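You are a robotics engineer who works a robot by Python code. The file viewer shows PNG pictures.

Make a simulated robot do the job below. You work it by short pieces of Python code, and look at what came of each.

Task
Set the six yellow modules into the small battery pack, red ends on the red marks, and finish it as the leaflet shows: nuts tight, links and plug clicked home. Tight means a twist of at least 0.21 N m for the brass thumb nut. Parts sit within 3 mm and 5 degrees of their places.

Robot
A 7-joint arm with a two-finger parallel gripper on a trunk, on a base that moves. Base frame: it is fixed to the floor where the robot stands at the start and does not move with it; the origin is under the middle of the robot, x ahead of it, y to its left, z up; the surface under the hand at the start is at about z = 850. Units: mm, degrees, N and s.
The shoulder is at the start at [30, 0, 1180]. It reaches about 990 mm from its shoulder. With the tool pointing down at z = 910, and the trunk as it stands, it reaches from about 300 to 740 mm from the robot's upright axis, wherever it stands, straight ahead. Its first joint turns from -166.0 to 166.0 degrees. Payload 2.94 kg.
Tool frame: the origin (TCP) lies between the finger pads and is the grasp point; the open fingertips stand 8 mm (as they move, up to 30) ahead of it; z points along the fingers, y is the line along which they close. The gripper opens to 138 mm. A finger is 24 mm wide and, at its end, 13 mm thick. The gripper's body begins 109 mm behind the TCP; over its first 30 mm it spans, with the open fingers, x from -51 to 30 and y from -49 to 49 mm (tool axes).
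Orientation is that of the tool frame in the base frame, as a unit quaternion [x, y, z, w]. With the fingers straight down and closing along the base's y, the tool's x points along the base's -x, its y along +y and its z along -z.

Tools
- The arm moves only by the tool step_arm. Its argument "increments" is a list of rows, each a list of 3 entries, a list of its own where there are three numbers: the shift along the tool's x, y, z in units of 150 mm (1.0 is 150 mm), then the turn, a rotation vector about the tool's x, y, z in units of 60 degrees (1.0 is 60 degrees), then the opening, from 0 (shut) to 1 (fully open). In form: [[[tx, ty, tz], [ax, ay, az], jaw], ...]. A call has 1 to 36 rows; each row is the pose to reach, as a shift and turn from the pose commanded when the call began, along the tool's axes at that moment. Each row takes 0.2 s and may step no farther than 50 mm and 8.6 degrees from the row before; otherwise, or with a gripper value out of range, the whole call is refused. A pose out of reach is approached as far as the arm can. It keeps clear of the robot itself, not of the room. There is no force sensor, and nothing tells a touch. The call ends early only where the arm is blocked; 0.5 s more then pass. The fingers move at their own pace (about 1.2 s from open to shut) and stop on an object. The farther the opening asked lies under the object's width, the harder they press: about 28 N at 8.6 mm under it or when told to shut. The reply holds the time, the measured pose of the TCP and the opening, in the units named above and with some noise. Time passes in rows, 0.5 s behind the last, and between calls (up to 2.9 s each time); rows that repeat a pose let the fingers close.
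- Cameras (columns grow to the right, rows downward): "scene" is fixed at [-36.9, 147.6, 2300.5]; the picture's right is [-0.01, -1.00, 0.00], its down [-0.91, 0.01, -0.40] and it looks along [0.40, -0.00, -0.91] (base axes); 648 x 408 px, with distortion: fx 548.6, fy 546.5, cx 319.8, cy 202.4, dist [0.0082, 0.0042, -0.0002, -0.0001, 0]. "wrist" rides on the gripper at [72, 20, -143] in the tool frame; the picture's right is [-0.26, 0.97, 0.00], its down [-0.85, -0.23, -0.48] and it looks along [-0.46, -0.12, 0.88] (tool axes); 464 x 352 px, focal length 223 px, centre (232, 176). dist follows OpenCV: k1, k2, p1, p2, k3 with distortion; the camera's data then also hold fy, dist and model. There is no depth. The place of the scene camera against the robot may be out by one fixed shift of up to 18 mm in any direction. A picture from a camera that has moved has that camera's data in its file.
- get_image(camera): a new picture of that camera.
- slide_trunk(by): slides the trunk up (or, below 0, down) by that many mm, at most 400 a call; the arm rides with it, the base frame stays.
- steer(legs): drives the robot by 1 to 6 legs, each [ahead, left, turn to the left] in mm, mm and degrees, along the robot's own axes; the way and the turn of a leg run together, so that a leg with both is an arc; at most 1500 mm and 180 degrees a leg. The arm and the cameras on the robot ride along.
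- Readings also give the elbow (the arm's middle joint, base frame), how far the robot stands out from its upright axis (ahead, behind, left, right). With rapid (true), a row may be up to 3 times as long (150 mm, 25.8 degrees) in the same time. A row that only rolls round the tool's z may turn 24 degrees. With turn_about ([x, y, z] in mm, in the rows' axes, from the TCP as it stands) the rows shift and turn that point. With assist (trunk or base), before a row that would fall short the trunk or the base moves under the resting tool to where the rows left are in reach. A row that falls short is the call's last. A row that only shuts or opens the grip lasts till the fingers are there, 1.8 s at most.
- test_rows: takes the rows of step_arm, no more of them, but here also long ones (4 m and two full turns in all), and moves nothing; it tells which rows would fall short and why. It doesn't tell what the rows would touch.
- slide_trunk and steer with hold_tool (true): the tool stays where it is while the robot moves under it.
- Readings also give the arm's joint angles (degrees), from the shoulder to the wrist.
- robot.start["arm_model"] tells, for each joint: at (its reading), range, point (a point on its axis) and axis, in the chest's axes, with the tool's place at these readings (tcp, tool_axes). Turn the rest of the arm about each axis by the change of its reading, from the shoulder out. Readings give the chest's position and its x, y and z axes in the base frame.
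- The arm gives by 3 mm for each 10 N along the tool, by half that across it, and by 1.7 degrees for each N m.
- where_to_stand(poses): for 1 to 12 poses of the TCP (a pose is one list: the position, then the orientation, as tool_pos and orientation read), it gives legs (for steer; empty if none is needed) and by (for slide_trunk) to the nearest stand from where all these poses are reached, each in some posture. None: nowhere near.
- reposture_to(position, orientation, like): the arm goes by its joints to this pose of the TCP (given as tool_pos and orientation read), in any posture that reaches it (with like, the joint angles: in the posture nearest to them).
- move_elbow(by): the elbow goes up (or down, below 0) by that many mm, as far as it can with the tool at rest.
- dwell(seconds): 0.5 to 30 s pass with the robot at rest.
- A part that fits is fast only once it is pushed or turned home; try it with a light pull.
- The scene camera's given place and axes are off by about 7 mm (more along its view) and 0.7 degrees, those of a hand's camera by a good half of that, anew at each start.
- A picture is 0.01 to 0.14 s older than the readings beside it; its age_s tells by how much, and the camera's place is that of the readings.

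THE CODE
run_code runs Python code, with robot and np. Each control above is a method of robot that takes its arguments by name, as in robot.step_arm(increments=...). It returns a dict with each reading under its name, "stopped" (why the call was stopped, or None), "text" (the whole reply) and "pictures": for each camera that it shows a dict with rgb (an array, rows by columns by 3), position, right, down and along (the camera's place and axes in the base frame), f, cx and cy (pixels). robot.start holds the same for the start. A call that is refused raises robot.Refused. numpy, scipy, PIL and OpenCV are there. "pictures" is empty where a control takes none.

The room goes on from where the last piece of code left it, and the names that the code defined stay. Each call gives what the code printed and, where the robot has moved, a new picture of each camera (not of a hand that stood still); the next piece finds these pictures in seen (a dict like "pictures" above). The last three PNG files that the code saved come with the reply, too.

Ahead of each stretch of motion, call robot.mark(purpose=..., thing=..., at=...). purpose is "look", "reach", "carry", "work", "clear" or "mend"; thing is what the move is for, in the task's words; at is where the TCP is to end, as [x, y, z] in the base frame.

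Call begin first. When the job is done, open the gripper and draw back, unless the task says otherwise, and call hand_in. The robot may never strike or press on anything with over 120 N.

Request:
begin()

```text
The code runs in /workdir/runs/start0.
t: 0.0
tool_pos: [347.5, 258.4, 1170.4]
orientation: [0.0, 1.0, 0.0, 0.0]
grip_width: 138.1
joint angles: [-38.0, 5.6, 1.1, 105.2, -0.1, 69.2, 39.2]
elbow: [84.7, 44.1, 1535.7]
trunk travel left (down, up): [-400.0, 54.0]
robot x, y, heading: [2.9, 0.6, -0.1]
stands out: [398.0, 283.0, 351.0, 283.0]
chest position: [-0.2, 0.8, 1179.7]
chest axes: [[1.0, 0.0, 0.0], [0.0, 1.0, 0.0], [0.0, 0.0, 1.0]]
at 0 s; pictures: scene, wrist
```

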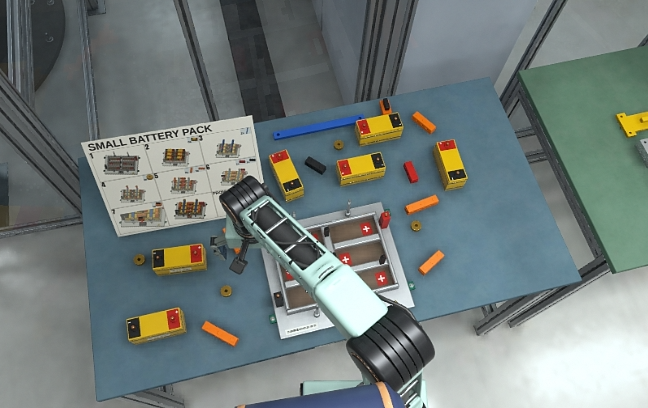

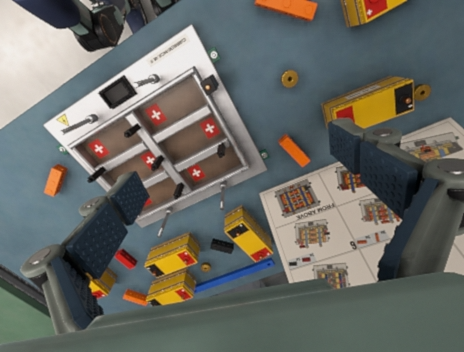

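```python
from PIL import Image
import cv2, json
print(robot.start.keys())
for k,v in robot.start.items():
    if k not in('pictures','text'): print(k,v)
for c,p in robot.start['pictures'].items():
    print(c,{k:v for k,v in p.items() if k!='rgb'})
def crop(img,x0,y0,x1,y1,s,name):
    im=Image.fromarray(np.asarray(img).astype('uint8')).crop((x0,y0,x1,y1))
    im=im.resize((int((x1-x0)*s),int((y1-y0)*s)),Image.LANCZOS); im.save(name)
sc=robot.start['pictures']['scene']; wr=robot.start['pictures']['wrist']
crop(sc['rgb'],70,105,280,245,6,'a.png')
crop(sc['rgb'],240,85,490,345,4.5,'b.png')
crop(wr['rgb'],0,0,464,352,3,'c.png')
```

```text
dict_keys(['stopped', 'text', 't', 'tool_pos', 'orientation', 'grip_width', 'joint angles', 'elbow', 'trunk travel left (down, up)', 'robot x, y, heading', 'stands out', 'chest position', 'chest axes', 'pictures', 'arm_model'])
stopped None
t 0.0
tool_pos [347.5, 258.4, 1170.4]
orientation [0.0, 1.0, 0.0, 0.0]
grip_width 138.1
joint angles [-38.0, 5.6, 1.1, 105.2, -0.1, 69.2, 39.2]
elbow [84.7, 44.1, 1535.7]
trunk travel left (down, up) [-400.0, 54.0]
robot x, y, heading [2.9, 0.6, -0.1]
stands out [398.0, 283.0, 351.0, 283.0]
chest position [-0.2, 0.8, 1179.7]
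chest axes [[1.0, 0.0, 0.0], [0.0, 1.0, 0.0], [0.0, 0.0, 1.0]]
arm_model {'at': [-38.05, 5.63, 1.09, 105.17, -0.12, 69.2, 39.18], 'range': [[-164.0, 164.0], [-84.0, 118.0], [-147.0, 147.0], [2.0, 147.0], [-164.0, 164.0], [-115.0, 115.0], [-172.0, 172.0]], 'point': [[30.0, 0.0, -140.0], [30.0, 0.0, 0.0], [38.4, 6.5, 107.5], [84.2, 43.3, 354.9], [174.9, 117.0, 347.1], [347.3, 257.6, 262.6], [347.3, 257.6, 192.6]], 'axis': [[0.0, 0.0, -1.0], [-0.6163, 0.7875, 0.0], [0.0773, 0.0605, 0.9952], [-0.6312, 0.7756, 0.0019], [0.7247, 0.5905, -0.3552], [-0.6317, 0.7752, 0.0], [0.0, 0.0, -1.0]], 'slides': [False, False, False, False, False, False, False], 'tcp': [347.3, 257.6, -9.4], 'tool_axes': [[-1.0, 0.0, 0.0], [0.0, 1.0, 0.0], [0.0, 0.0, -1.0]]}
scene {'position': array([ -36.9,  147.6, 2300.5]), 'right': array([-0.0058, -1.    ,  0.    ]), 'down': array([-0.9148,  0.0053, -0.4039]), 'along': array([ 0.4039, -0.0024, -0.9148]), 'f': 548.6, 'cx': 319.8, 'cy': 202.4, 'fy': 546.5, 'dist': array([ 0.0082,  0.0042, -0.0002, -0.0001,  0.    ]), 'model': 'radial', 'age_s': 0.029}
wrist {'position': array([ 274.8,  277.1, 1313.9]), 'right': array([2.640e-01, 9.646e-01, 7.000e-04]), 'down': array([ 0.8487, -0.2326,  0.475 ]), 'along': array([ 0.4583, -0.1248, -0.88  ]), 'f': 223.3, 'cx': 232.0, 'cy': 176.0, 'age_s': 0.043}
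at 0 s; pictures: a.png, b.png, c.png
```

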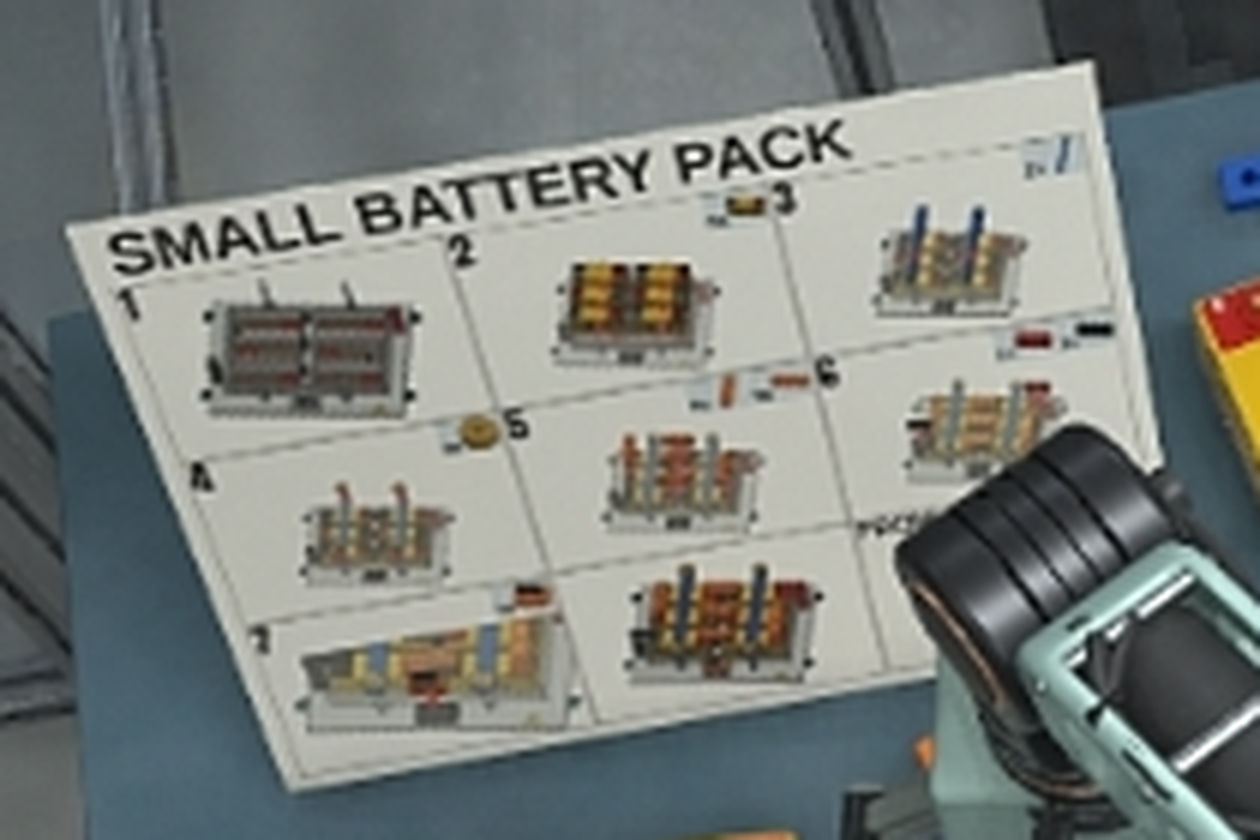

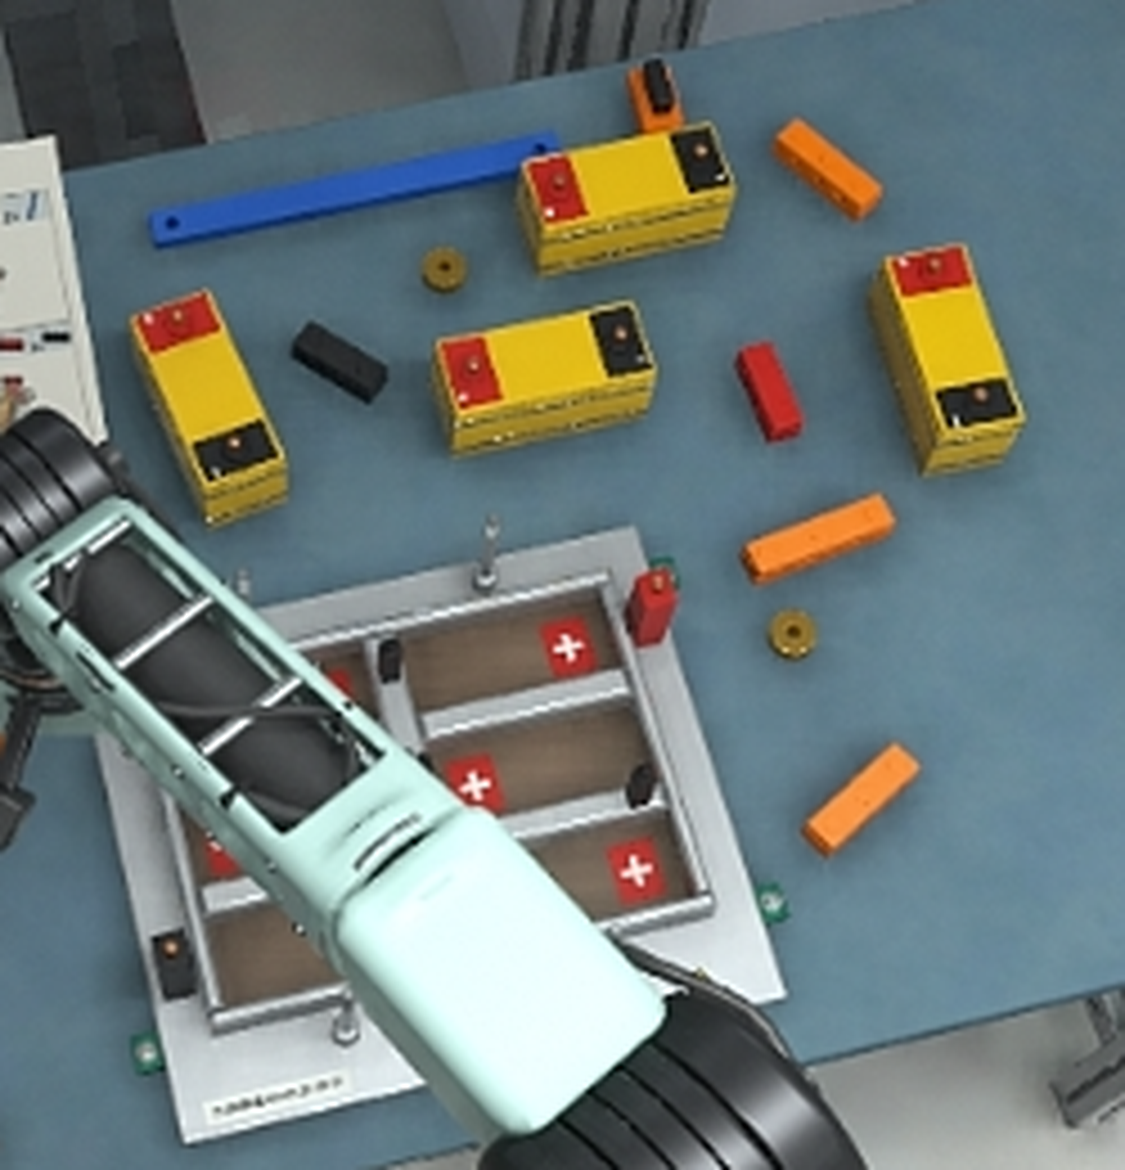

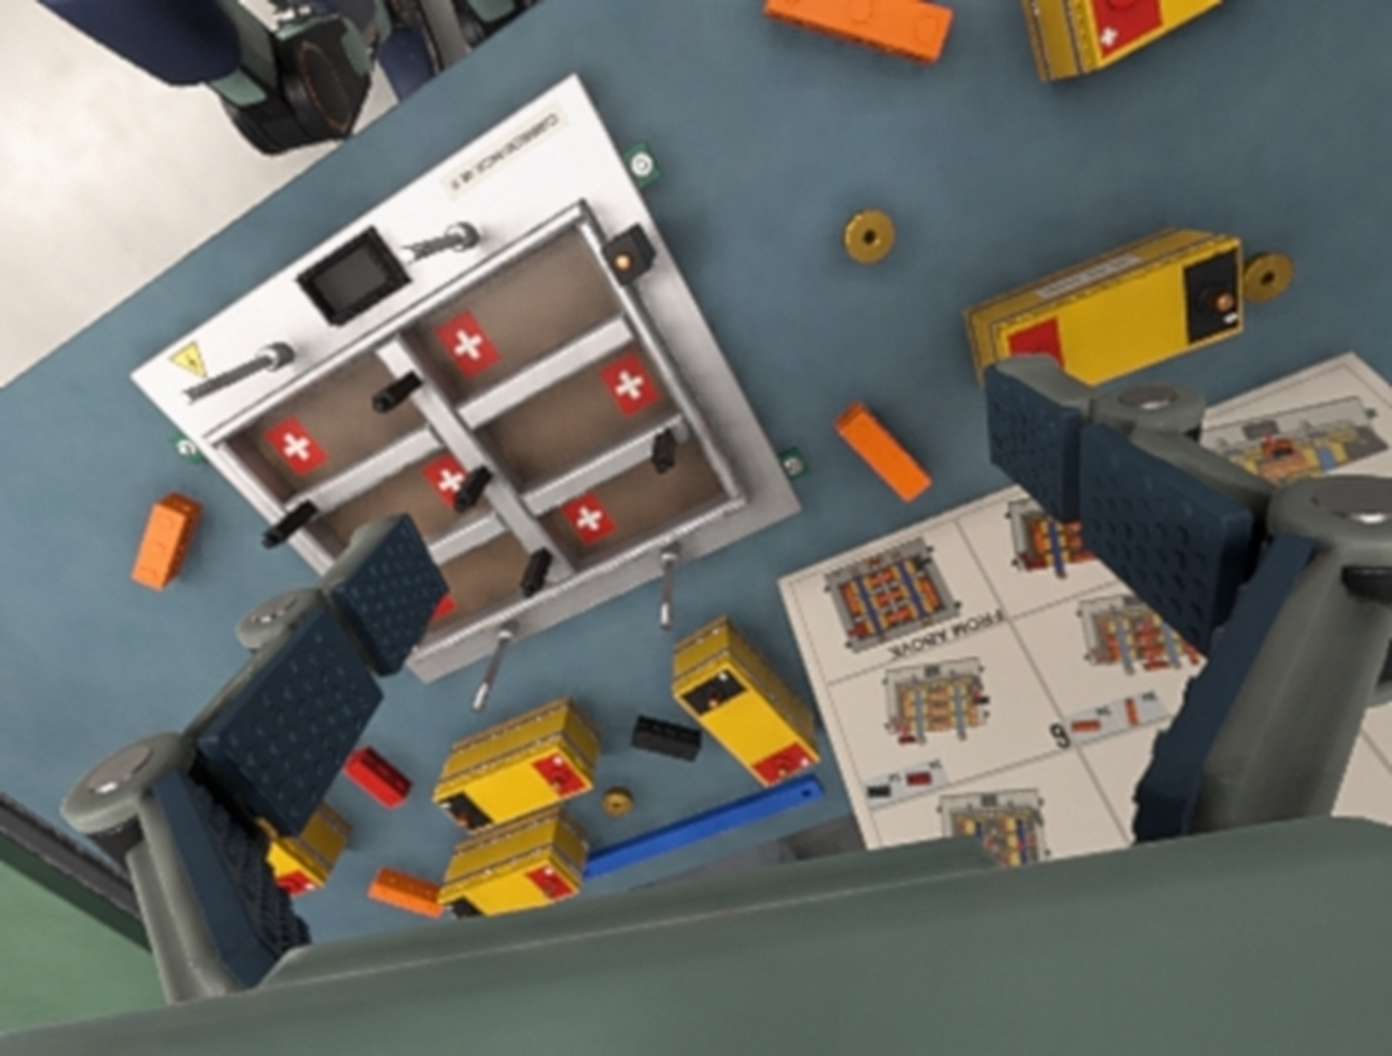

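```python
def grab(cam,n=8):
    ps=[robot.get_image(camera=cam)['pictures'][cam] for i in range(n)]
    p=dict(ps[-1]); p['rgb']=np.mean([np.asarray(q['rgb']).astype(float) for q in ps],0)
    for k in('position','right','down','along'): p[k]=np.mean([q[k] for q in ps],0)
    return p
def crop(img,x0,y0,x1,y1,s,name,grid=0):
    a=np.clip(np.asarray(img),0,255).astype('uint8')[y0:y1,x0:x1]
    a=cv2.resize(a,None,fx=s,fy=s,interpolation=cv2.INTER_CUBIC)
    a=np.ascontiguousarray(a)
    if grid:
        for x in range((x0//grid+1)*grid,x1,grid):
            X=int((x-x0+.5)*s); cv2.line(a,(X,0),(X,8),(255,255,0),1); cv2.putText(a,str(x),(X-12,20),0,.4,(255,255,0),1)
        for y in range((y0//grid+1)*grid,y1,grid):
            Y=int((y-y0+.5)*s); cv2.line(a,(0,Y),(8,Y),(255,255,0),1); cv2.putText(a,str(y),(10,Y+4),0,.4,(255,255,0),1)
    Image.fromarray(a).save(name)
S0=grab('scene',10); W0=grab('wrist',10)
crop(S0['rgb'],0,0,648,408,2.5,'a.png',50)
crop(S0['rgb'],90,200,320,408,6,'b.png',20)
crop(W0['rgb'],250,110,464,300,7,'c.png',20)
print(robot.get_image(camera='scene')['text'])
```

```text
taken
at 0 s; pictures: a.png, b.png, c.png
```

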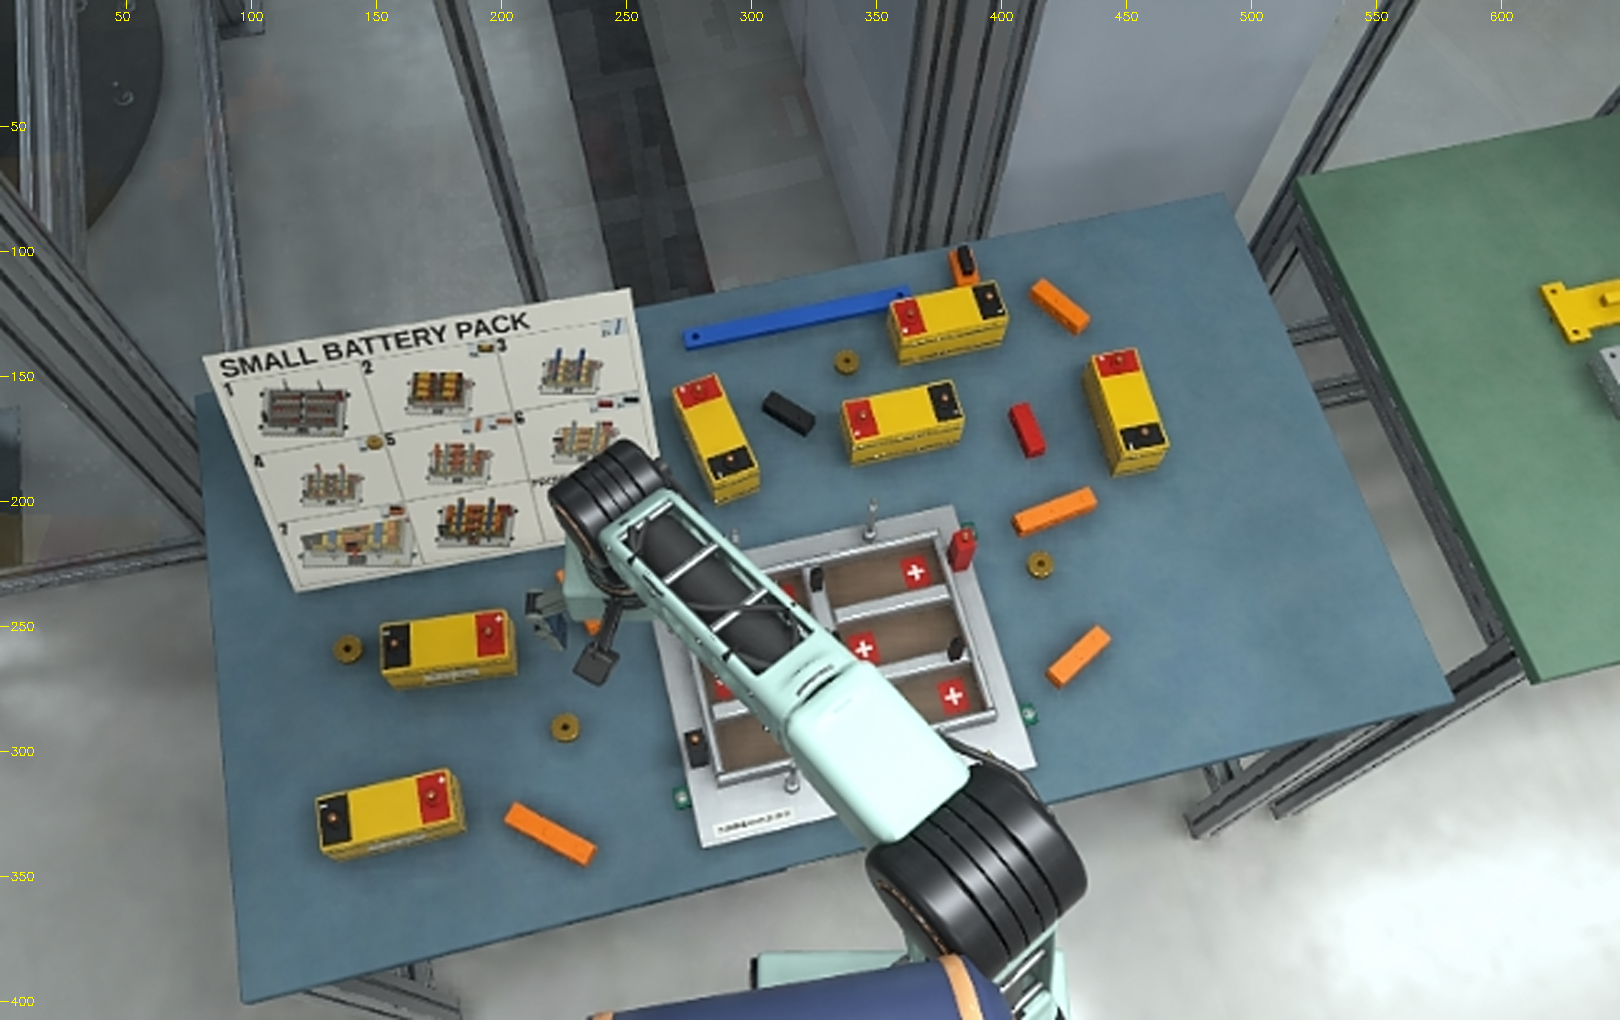

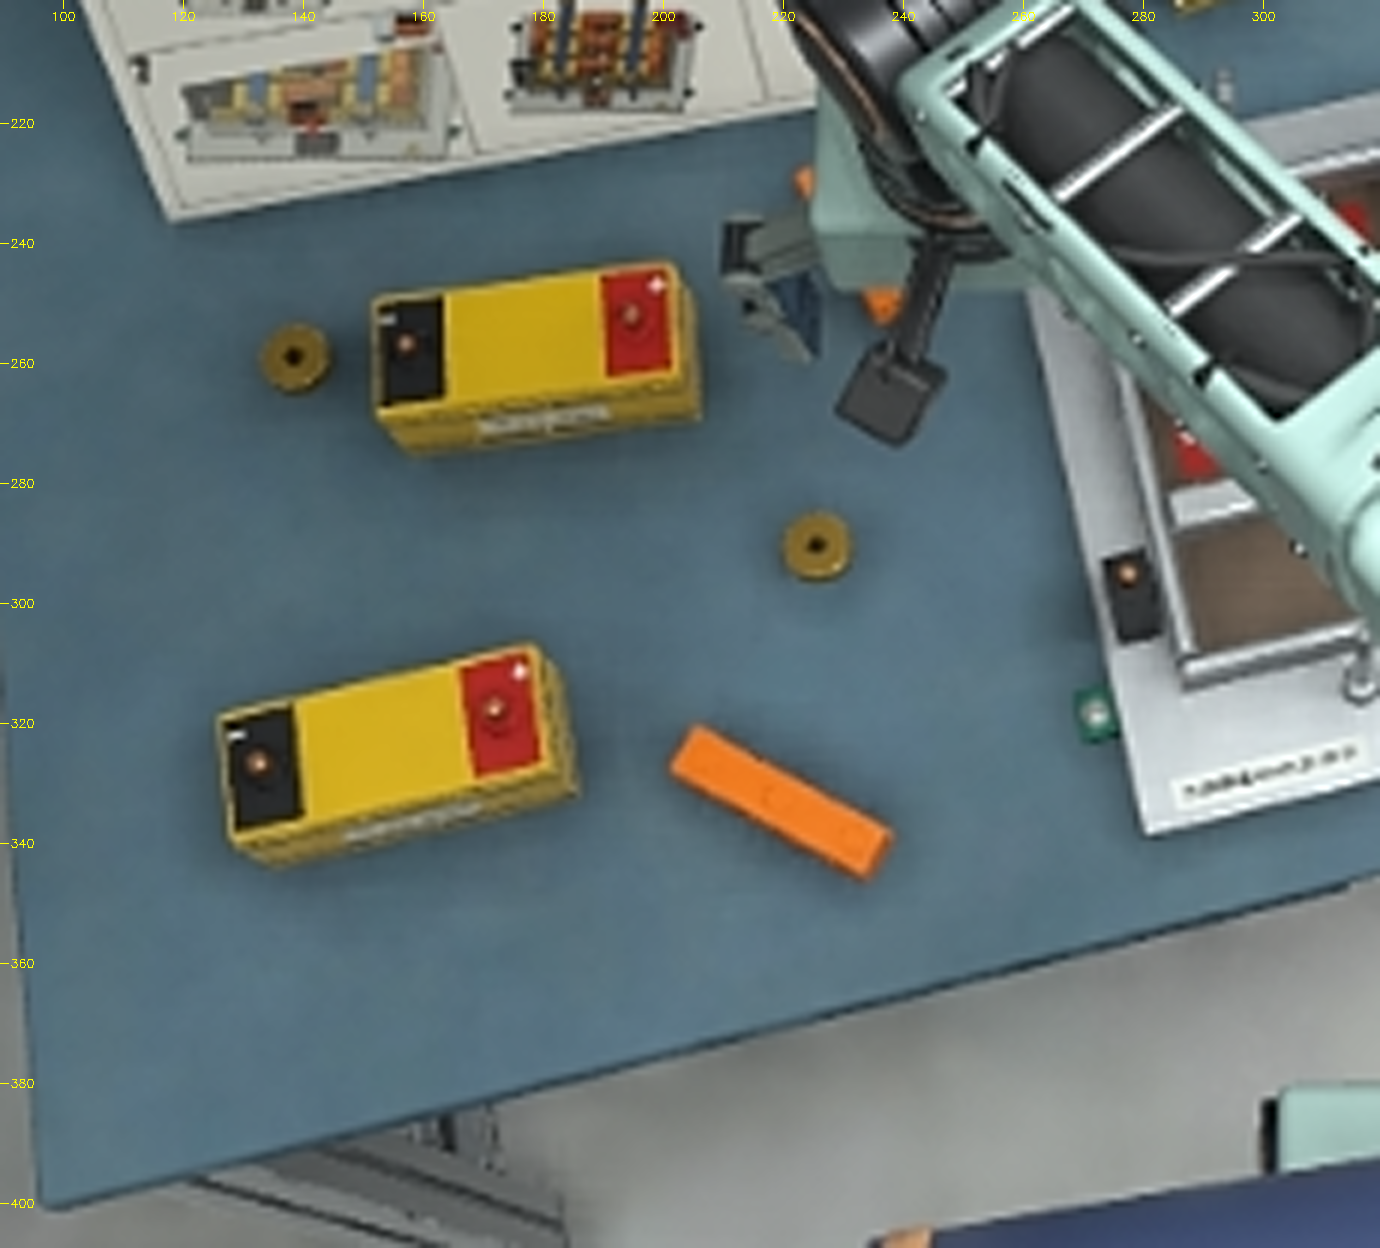

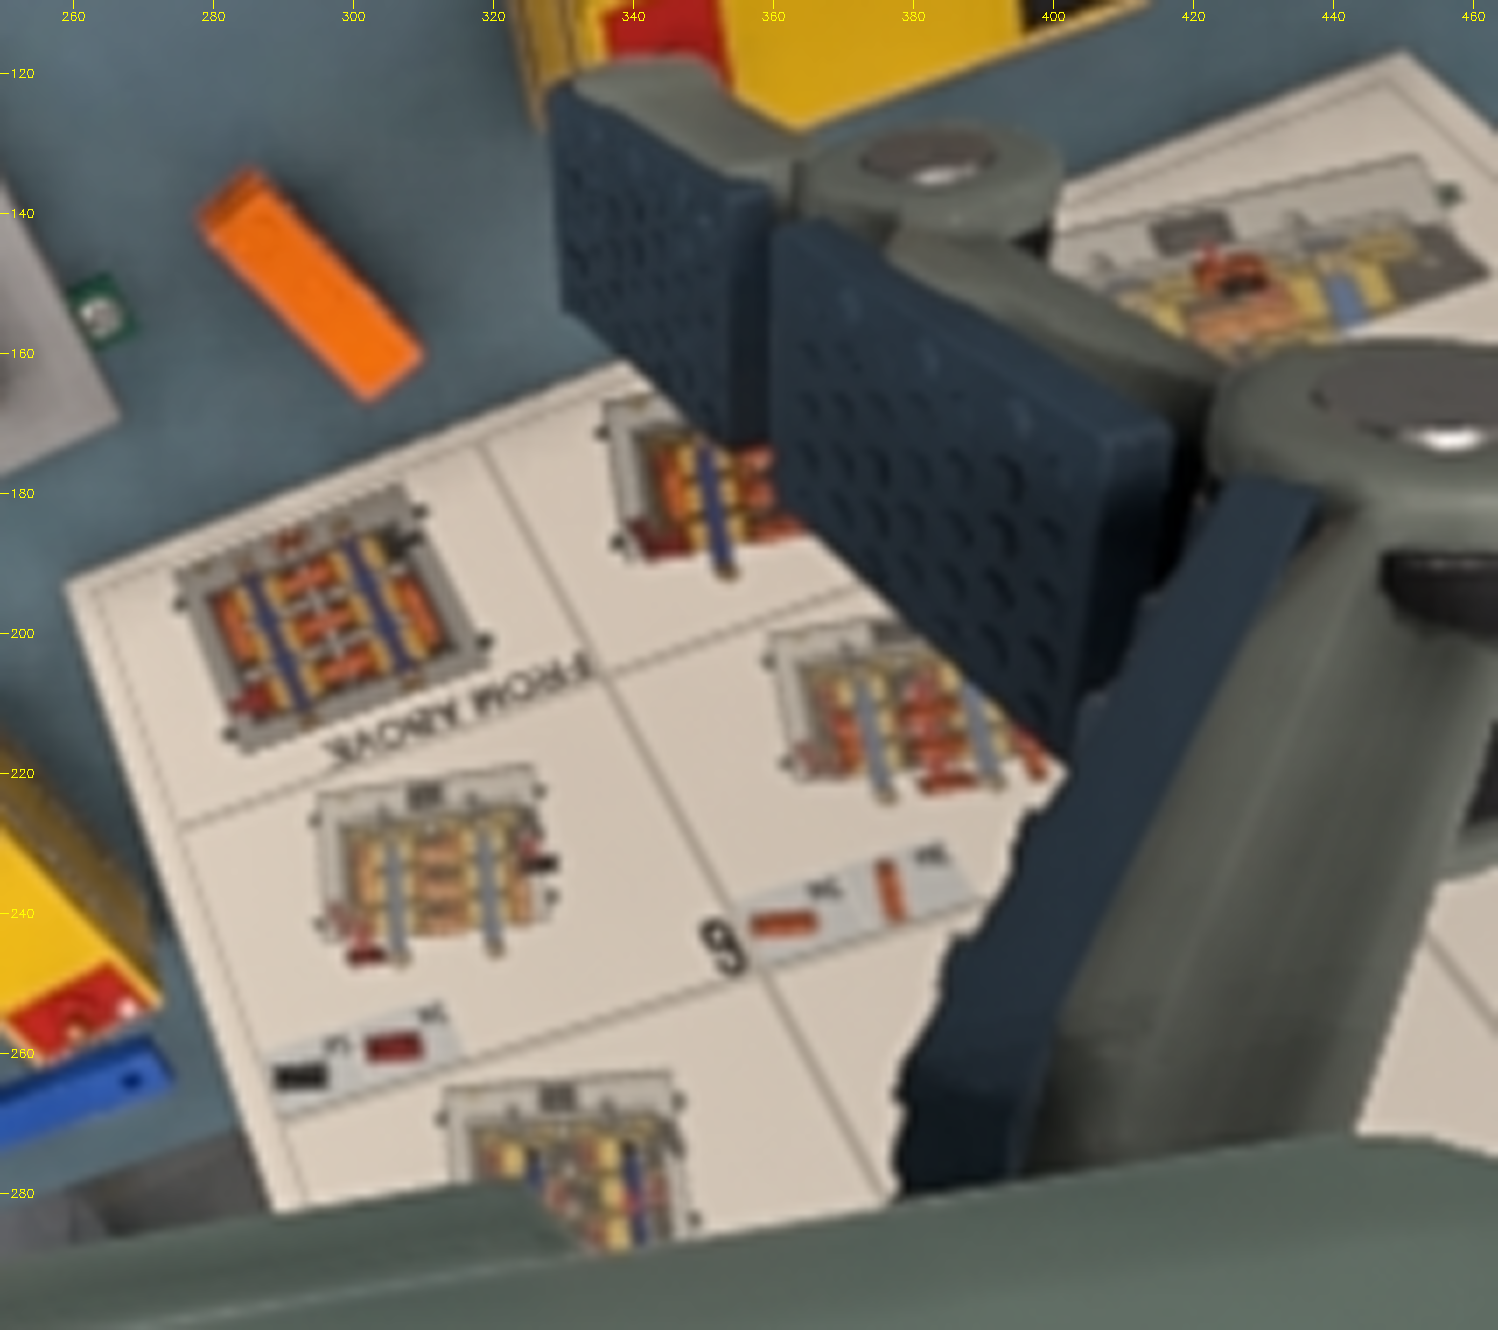

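```python
from scipy.spatial.transform import Rotation as Rot
from scipy.optimize import least_squares
np.set_printoptions(precision=2,suppress=True,linewidth=160)
def camR(p):
    R=np.array([p['right'],p['down'],p['along']],float).T
    u,s,vt=np.linalg.svd(R); return u@vt
def ray(p,u,v):
    fy=p.get('fy',p['f']); x=(u-p['cx'])/p['f']; y=(v-p['cy'])/fy
    if 'dist' in p:
        K=np.array([[p['f'],0,p['cx']],[0,fy,p['cy']],[0,0,1.]])
        x,y=cv2.undistortPoints(np.array([[[u,v]]],float),K,np.array(p['dist'],float))[0,0]
    d=camR(p)@np.array([x,y,1.]); return np.array(p['position'],float),d/np.linalg.norm(d)
def onz(p,u,v,z):
    o,d=ray(p,u,v); return o+d*(z-o[2])/d[2]
def proj(p,P):
    P=np.atleast_2d(np.array(P,float)); q=(P-p['position'])@camR(p)
    x=q[:,0]/q[:,2]; y=q[:,1]/q[:,2]
    if 'dist' in p:
        k1,k2,p1,p2,k3=p['dist']; r2=x*x+y*y; f=1+k1*r2+k2*r2**2+k3*r2**3
        x,y=x*f+2*p1*x*y+p2*(r2+2*x*x), y*f+p1*(r2+2*y*y)+2*p2*x*y
    return np.c_[x*p['f']+p['cx'],y*p.get('fy',p['f'])+p['cy']]
def tri(obs):
    A=np.zeros((3,3));b=np.zeros(3);rs=[]
    for p,u,v in obs:
        o,d=ray(p,u,v); M=np.eye(3)-np.outer(d,d); A+=M;b+=M@o; rs.append((o,M))
    X=np.linalg.solve(A,b); return X,[round(float(np.linalg.norm(M@(X-o))),1) for o,M in rs]
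print('nut', tri([(S0,225.5,290.3),(W0,289.3,78.5)]))
print('leaflet bl', tri([(S0,118,236.5),(W0,450,117)]))
print('plate corner', tri([(S0,280.5,338.5),(W0,191.5,24)]))
print('plate corner2', tri([(S0,414.5,306.5),(W0,43.5,125)]))
print('bar hole', tri([(S0,277.8,134),(W0,268.5,264)]))
for n,uv in dict(tl=(78,158),tr=(490,77),br=(581,281),bl=(97,401),L1=(81,142),L2=(252,115),L3=(118,236)).items(): print(n,onz(S0,*uv,850))
def ortho(p,x0,x1,y0,y1,z,s,name=None,grid=50):
    # picture: up=+x, right=-y
    xs=np.arange(x1,x0,-1/s); ys=np.arange(y1,y0,-1/s)
    X,Y=np.meshgrid(xs,ys,indexing='ij'); uv=proj(p,np.c_[X.ravel(),Y.ravel(),np.full(X.size,z)])
    a=cv2.remap(np.asarray(p['rgb']).astype('float32'),uv[:,0].reshape(X.shape).astype('float32'),uv[:,1].reshape(X.shape).astype('float32'),cv2.INTER_CUBIC)
    a=np.ascontiguousarray(np.clip(a,0,255).astype('uint8'))
    if grid:
        for x in np.arange(np.ceil(x0/grid)*grid,x1,grid):
            r=int(round((x1-x)*s)); cv2.line(a,(0,r),(10,r),(0,255,255),1); cv2.putText(a,'%d'%x,(12,r+4),0,.4,(0,255,255),1)
            for y in np.arange(np.ceil(y0/grid)*grid,y1,grid):
                c=int(round((y1-y)*s)); cv2.circle(a,(c,r),1,(0,255,255),-1)
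        for y in np.arange(np.ceil(y0/grid)*grid,y1,grid):
            c=int(round((y1-y)*s)); cv2.line(a,(c,0),(c,10),(0,255,255),1); cv2.putText(a,'%d'%y,(c-12,22),0,.4,(0,255,255),1)
    if name: Image.fromarray(a).save(name)
    return a
ortho(S0,0,1050,-750,900,850,1,'a.png',100)
crop(S0['rgb'],260,90,420,160,9,'b.png',10)
crop(S0['rgb'],170,110,270,200,13,'c.png',10)
```

```text
nut (array([349.94, 393.  , 814.74]), [13.1, 13.1])
leaflet bl (array([526.77, 733.54, 791.71]), [3.4, 3.4])
plate corner (array([212.05, 236.67, 898.18]), [9.8, 9.8])
plate corner2 (array([ 290.38, -100.17,  891.45]), [2.3, 2.3])
bar hole (array([812.2 , 254.02, 875.59]), [15.4, 15.4])
tl [753.39 866.34 850.  ]
tr [1042.16 -405.3   850.  ]
br [ 365.4  -563.26  850.  ]
bl [ 65.15 700.53 850.  ]
L1 [808.6  866.72 850.  ]
L2 [902.83 352.85 850.  ]
L3 [503.13 711.54 850.  ]
at 0 s; pictures: a.png, b.png, c.png
```

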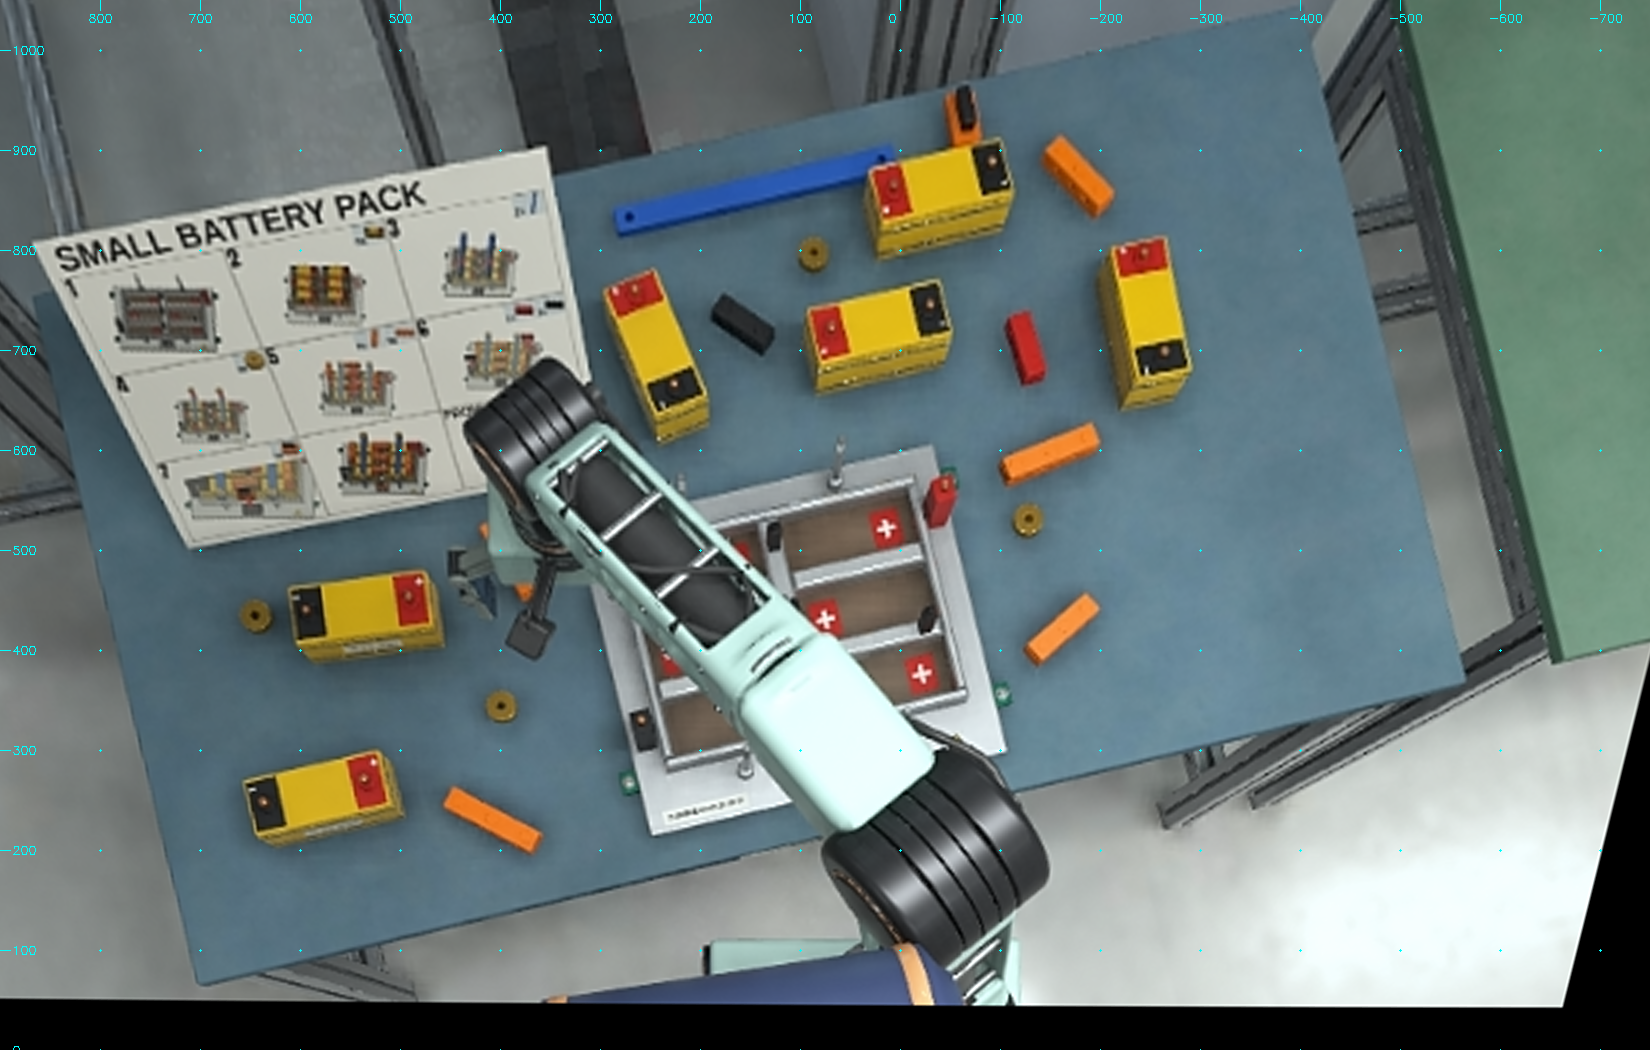

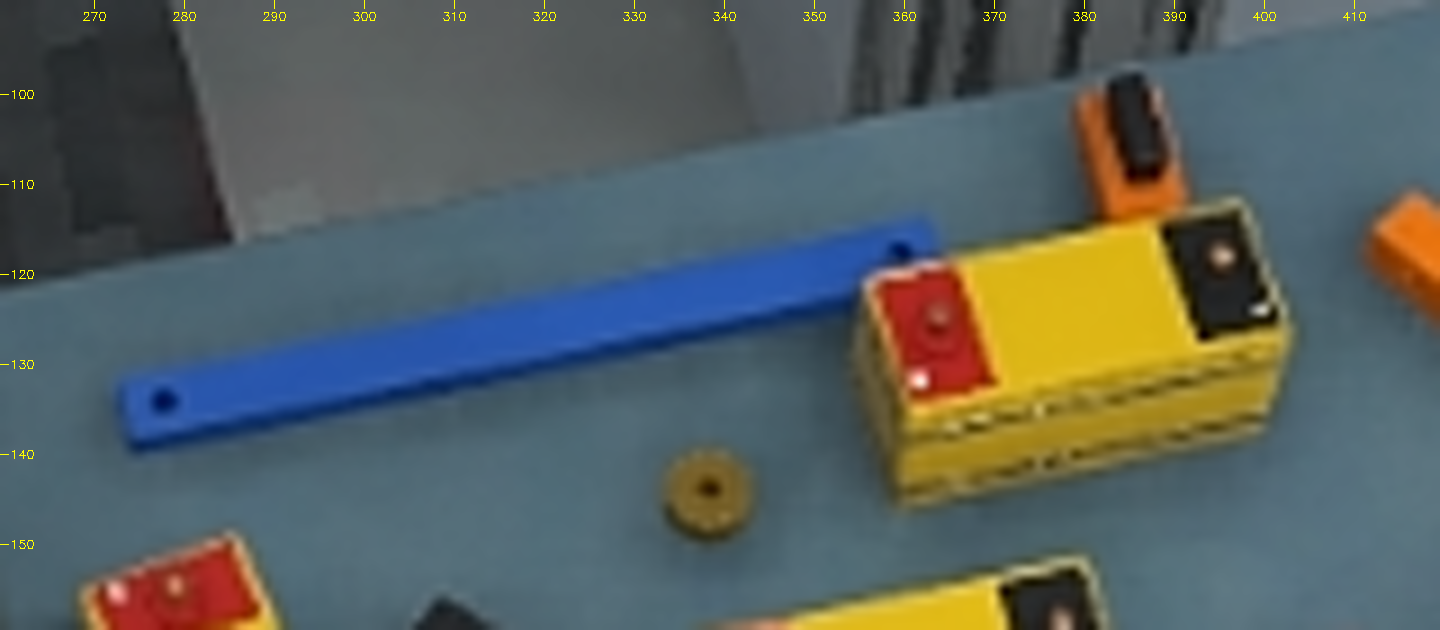

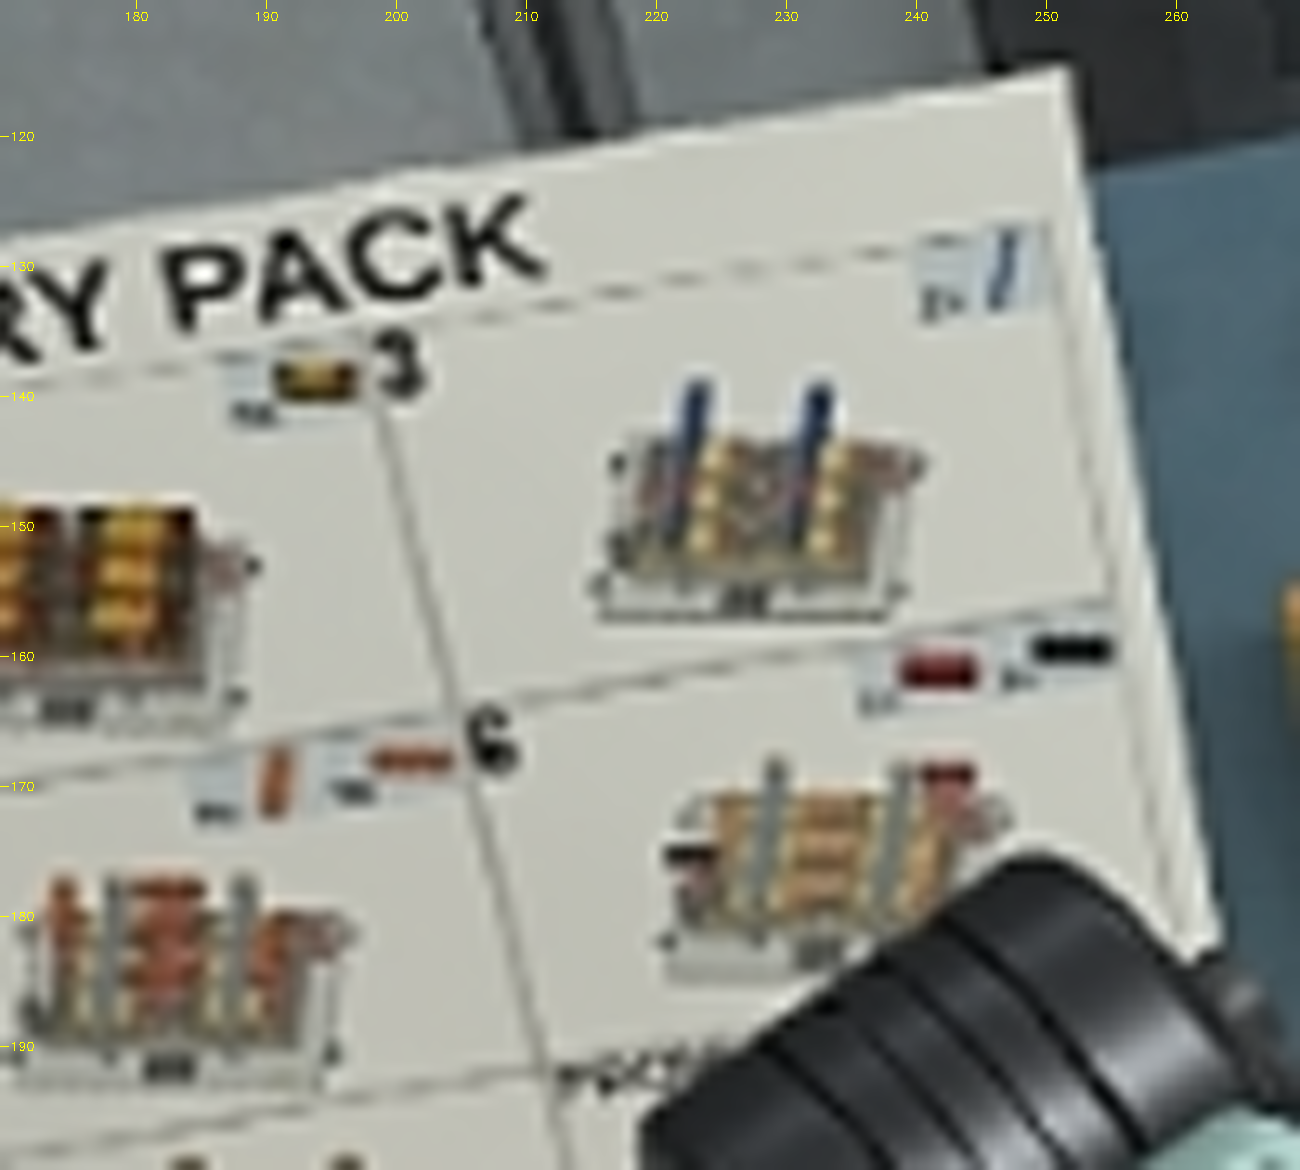

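```python
def Rdown(phi,tilt=0):
    # tool x (camera side) points along azimuth phi; tilt about tool y
    c,s=np.cos(np.radians(phi)),np.sin(np.radians(phi))
    x=np.array([c,s,0]); z=np.array([0,0,-1.]); y=np.cross(z,x)
    return np.c_[x,y,z]@Rot.from_euler('y',tilt,degrees=True).as_matrix()
def Q(R): return Rot.from_matrix(R).as_quat().tolist()
def pose(p,R): return [float(a) for a in p]+Q(R)
for nm,ps in dict(plug=[pose([920,-65,900],Rdown(193))],E=[pose([840,-35,940],Rdown(103))],bar=[pose([860,150,885],Rdown(103))],
   bar2=[pose([750,550,885],Rdown(103))],sock=[pose([280,80,920],Rdown(103))],A=[pose([430,540,940],Rdown(103))],
   allp=[pose([920,-65,900],Rdown(193)),pose([280,80,920],Rdown(103))],link=[pose([875,-180,885],Rdown(220))]).items():
    try:
        r=robot.where_to_stand(poses=ps); print(nm,r['text'])
    except Exception as e: print(nm,e)
ps=[robot.get_image(camera='wrist') for i in range(8)]
print(ps[0].keys())
for q in ps:
    p=q['pictures']['wrist']; print(p['position'],[list(p[k]) for k in('right',)],p['f'],p['age_s'])
crop(W0['rgb'],0,0,200,140,7,'a.png',20)
crop(S0['rgb'],220,330,480,408,6,'b.png',20)
```

```text
plug legs: [[375.0, -150.0, 0.0], [0.0, 0.0, 60.0]]
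by: -300.0
E legs: [[375.0, -150.0, 0.0], [0.0, 0.0, 60.0]]
by: -300.0
bar legs: [[300.0, 0.0, 0.0], [0.0, 0.0, 30.0]]
by: -300.0
bar2 legs: [[225.0, 300.0, 0.0], [0.0, 0.0, 30.0]]
by: -300.0
sock legs: []
by: -100.0
A legs: [[0.0, 150.0, 0.0]]
by: 0.0
allp legs: [[300.0, -150.0, 0.0], [0.0, 0.0, 15.0]]
by: -300.0
link legs: [[300.0, -150.0, 0.0], [0.0, 0.0, 15.0]]
by: -300.0
dict_keys(['stopped', 'text', 'taken', 'pictures'])
[ 274.8  277.1 1313.9] [[np.float64(0.264), np.float64(0.9646), np.float64(0.0007)]] 223.3 0.043
[ 274.8  277.1 1313.9] [[np.float64(0.264), np.float64(0.9646), np.float64(0.0007)]] 223.3 0.043
[ 274.8  277.1 1313.9] [[np.float64(0.264), np.float64(0.9646), np.float64(0.0007)]] 223.3 0.043
[ 274.8  277.1 1313.9] [[np.float64(0.264), np.float64(0.9646), np.float64(0.0007)]] 223.3 0.043
[ 274.8  277.1 1313.9] [[np.float64(0.264), np.float64(0.9646), np.float64(0.0007)]] 223.3 0.043
[ 274.8  277.1 1313.9] [[np.float64(0.264), np.float64(0.9646), np.float64(0.0007)]] 223.3 0.043
[ 274.8  277.1 1313.9] [[np.float64(0.264), np.float64(0.9646), np.float64(0.0007)]] 223.3 0.043
[ 274.8  277.1 1313.9] [[np.float64(0.264), np.float64(0.9646), np.float64(0.0007)]] 223.3 0.043
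at 0 s; pictures: scene, wrist, a.png, b.png
```

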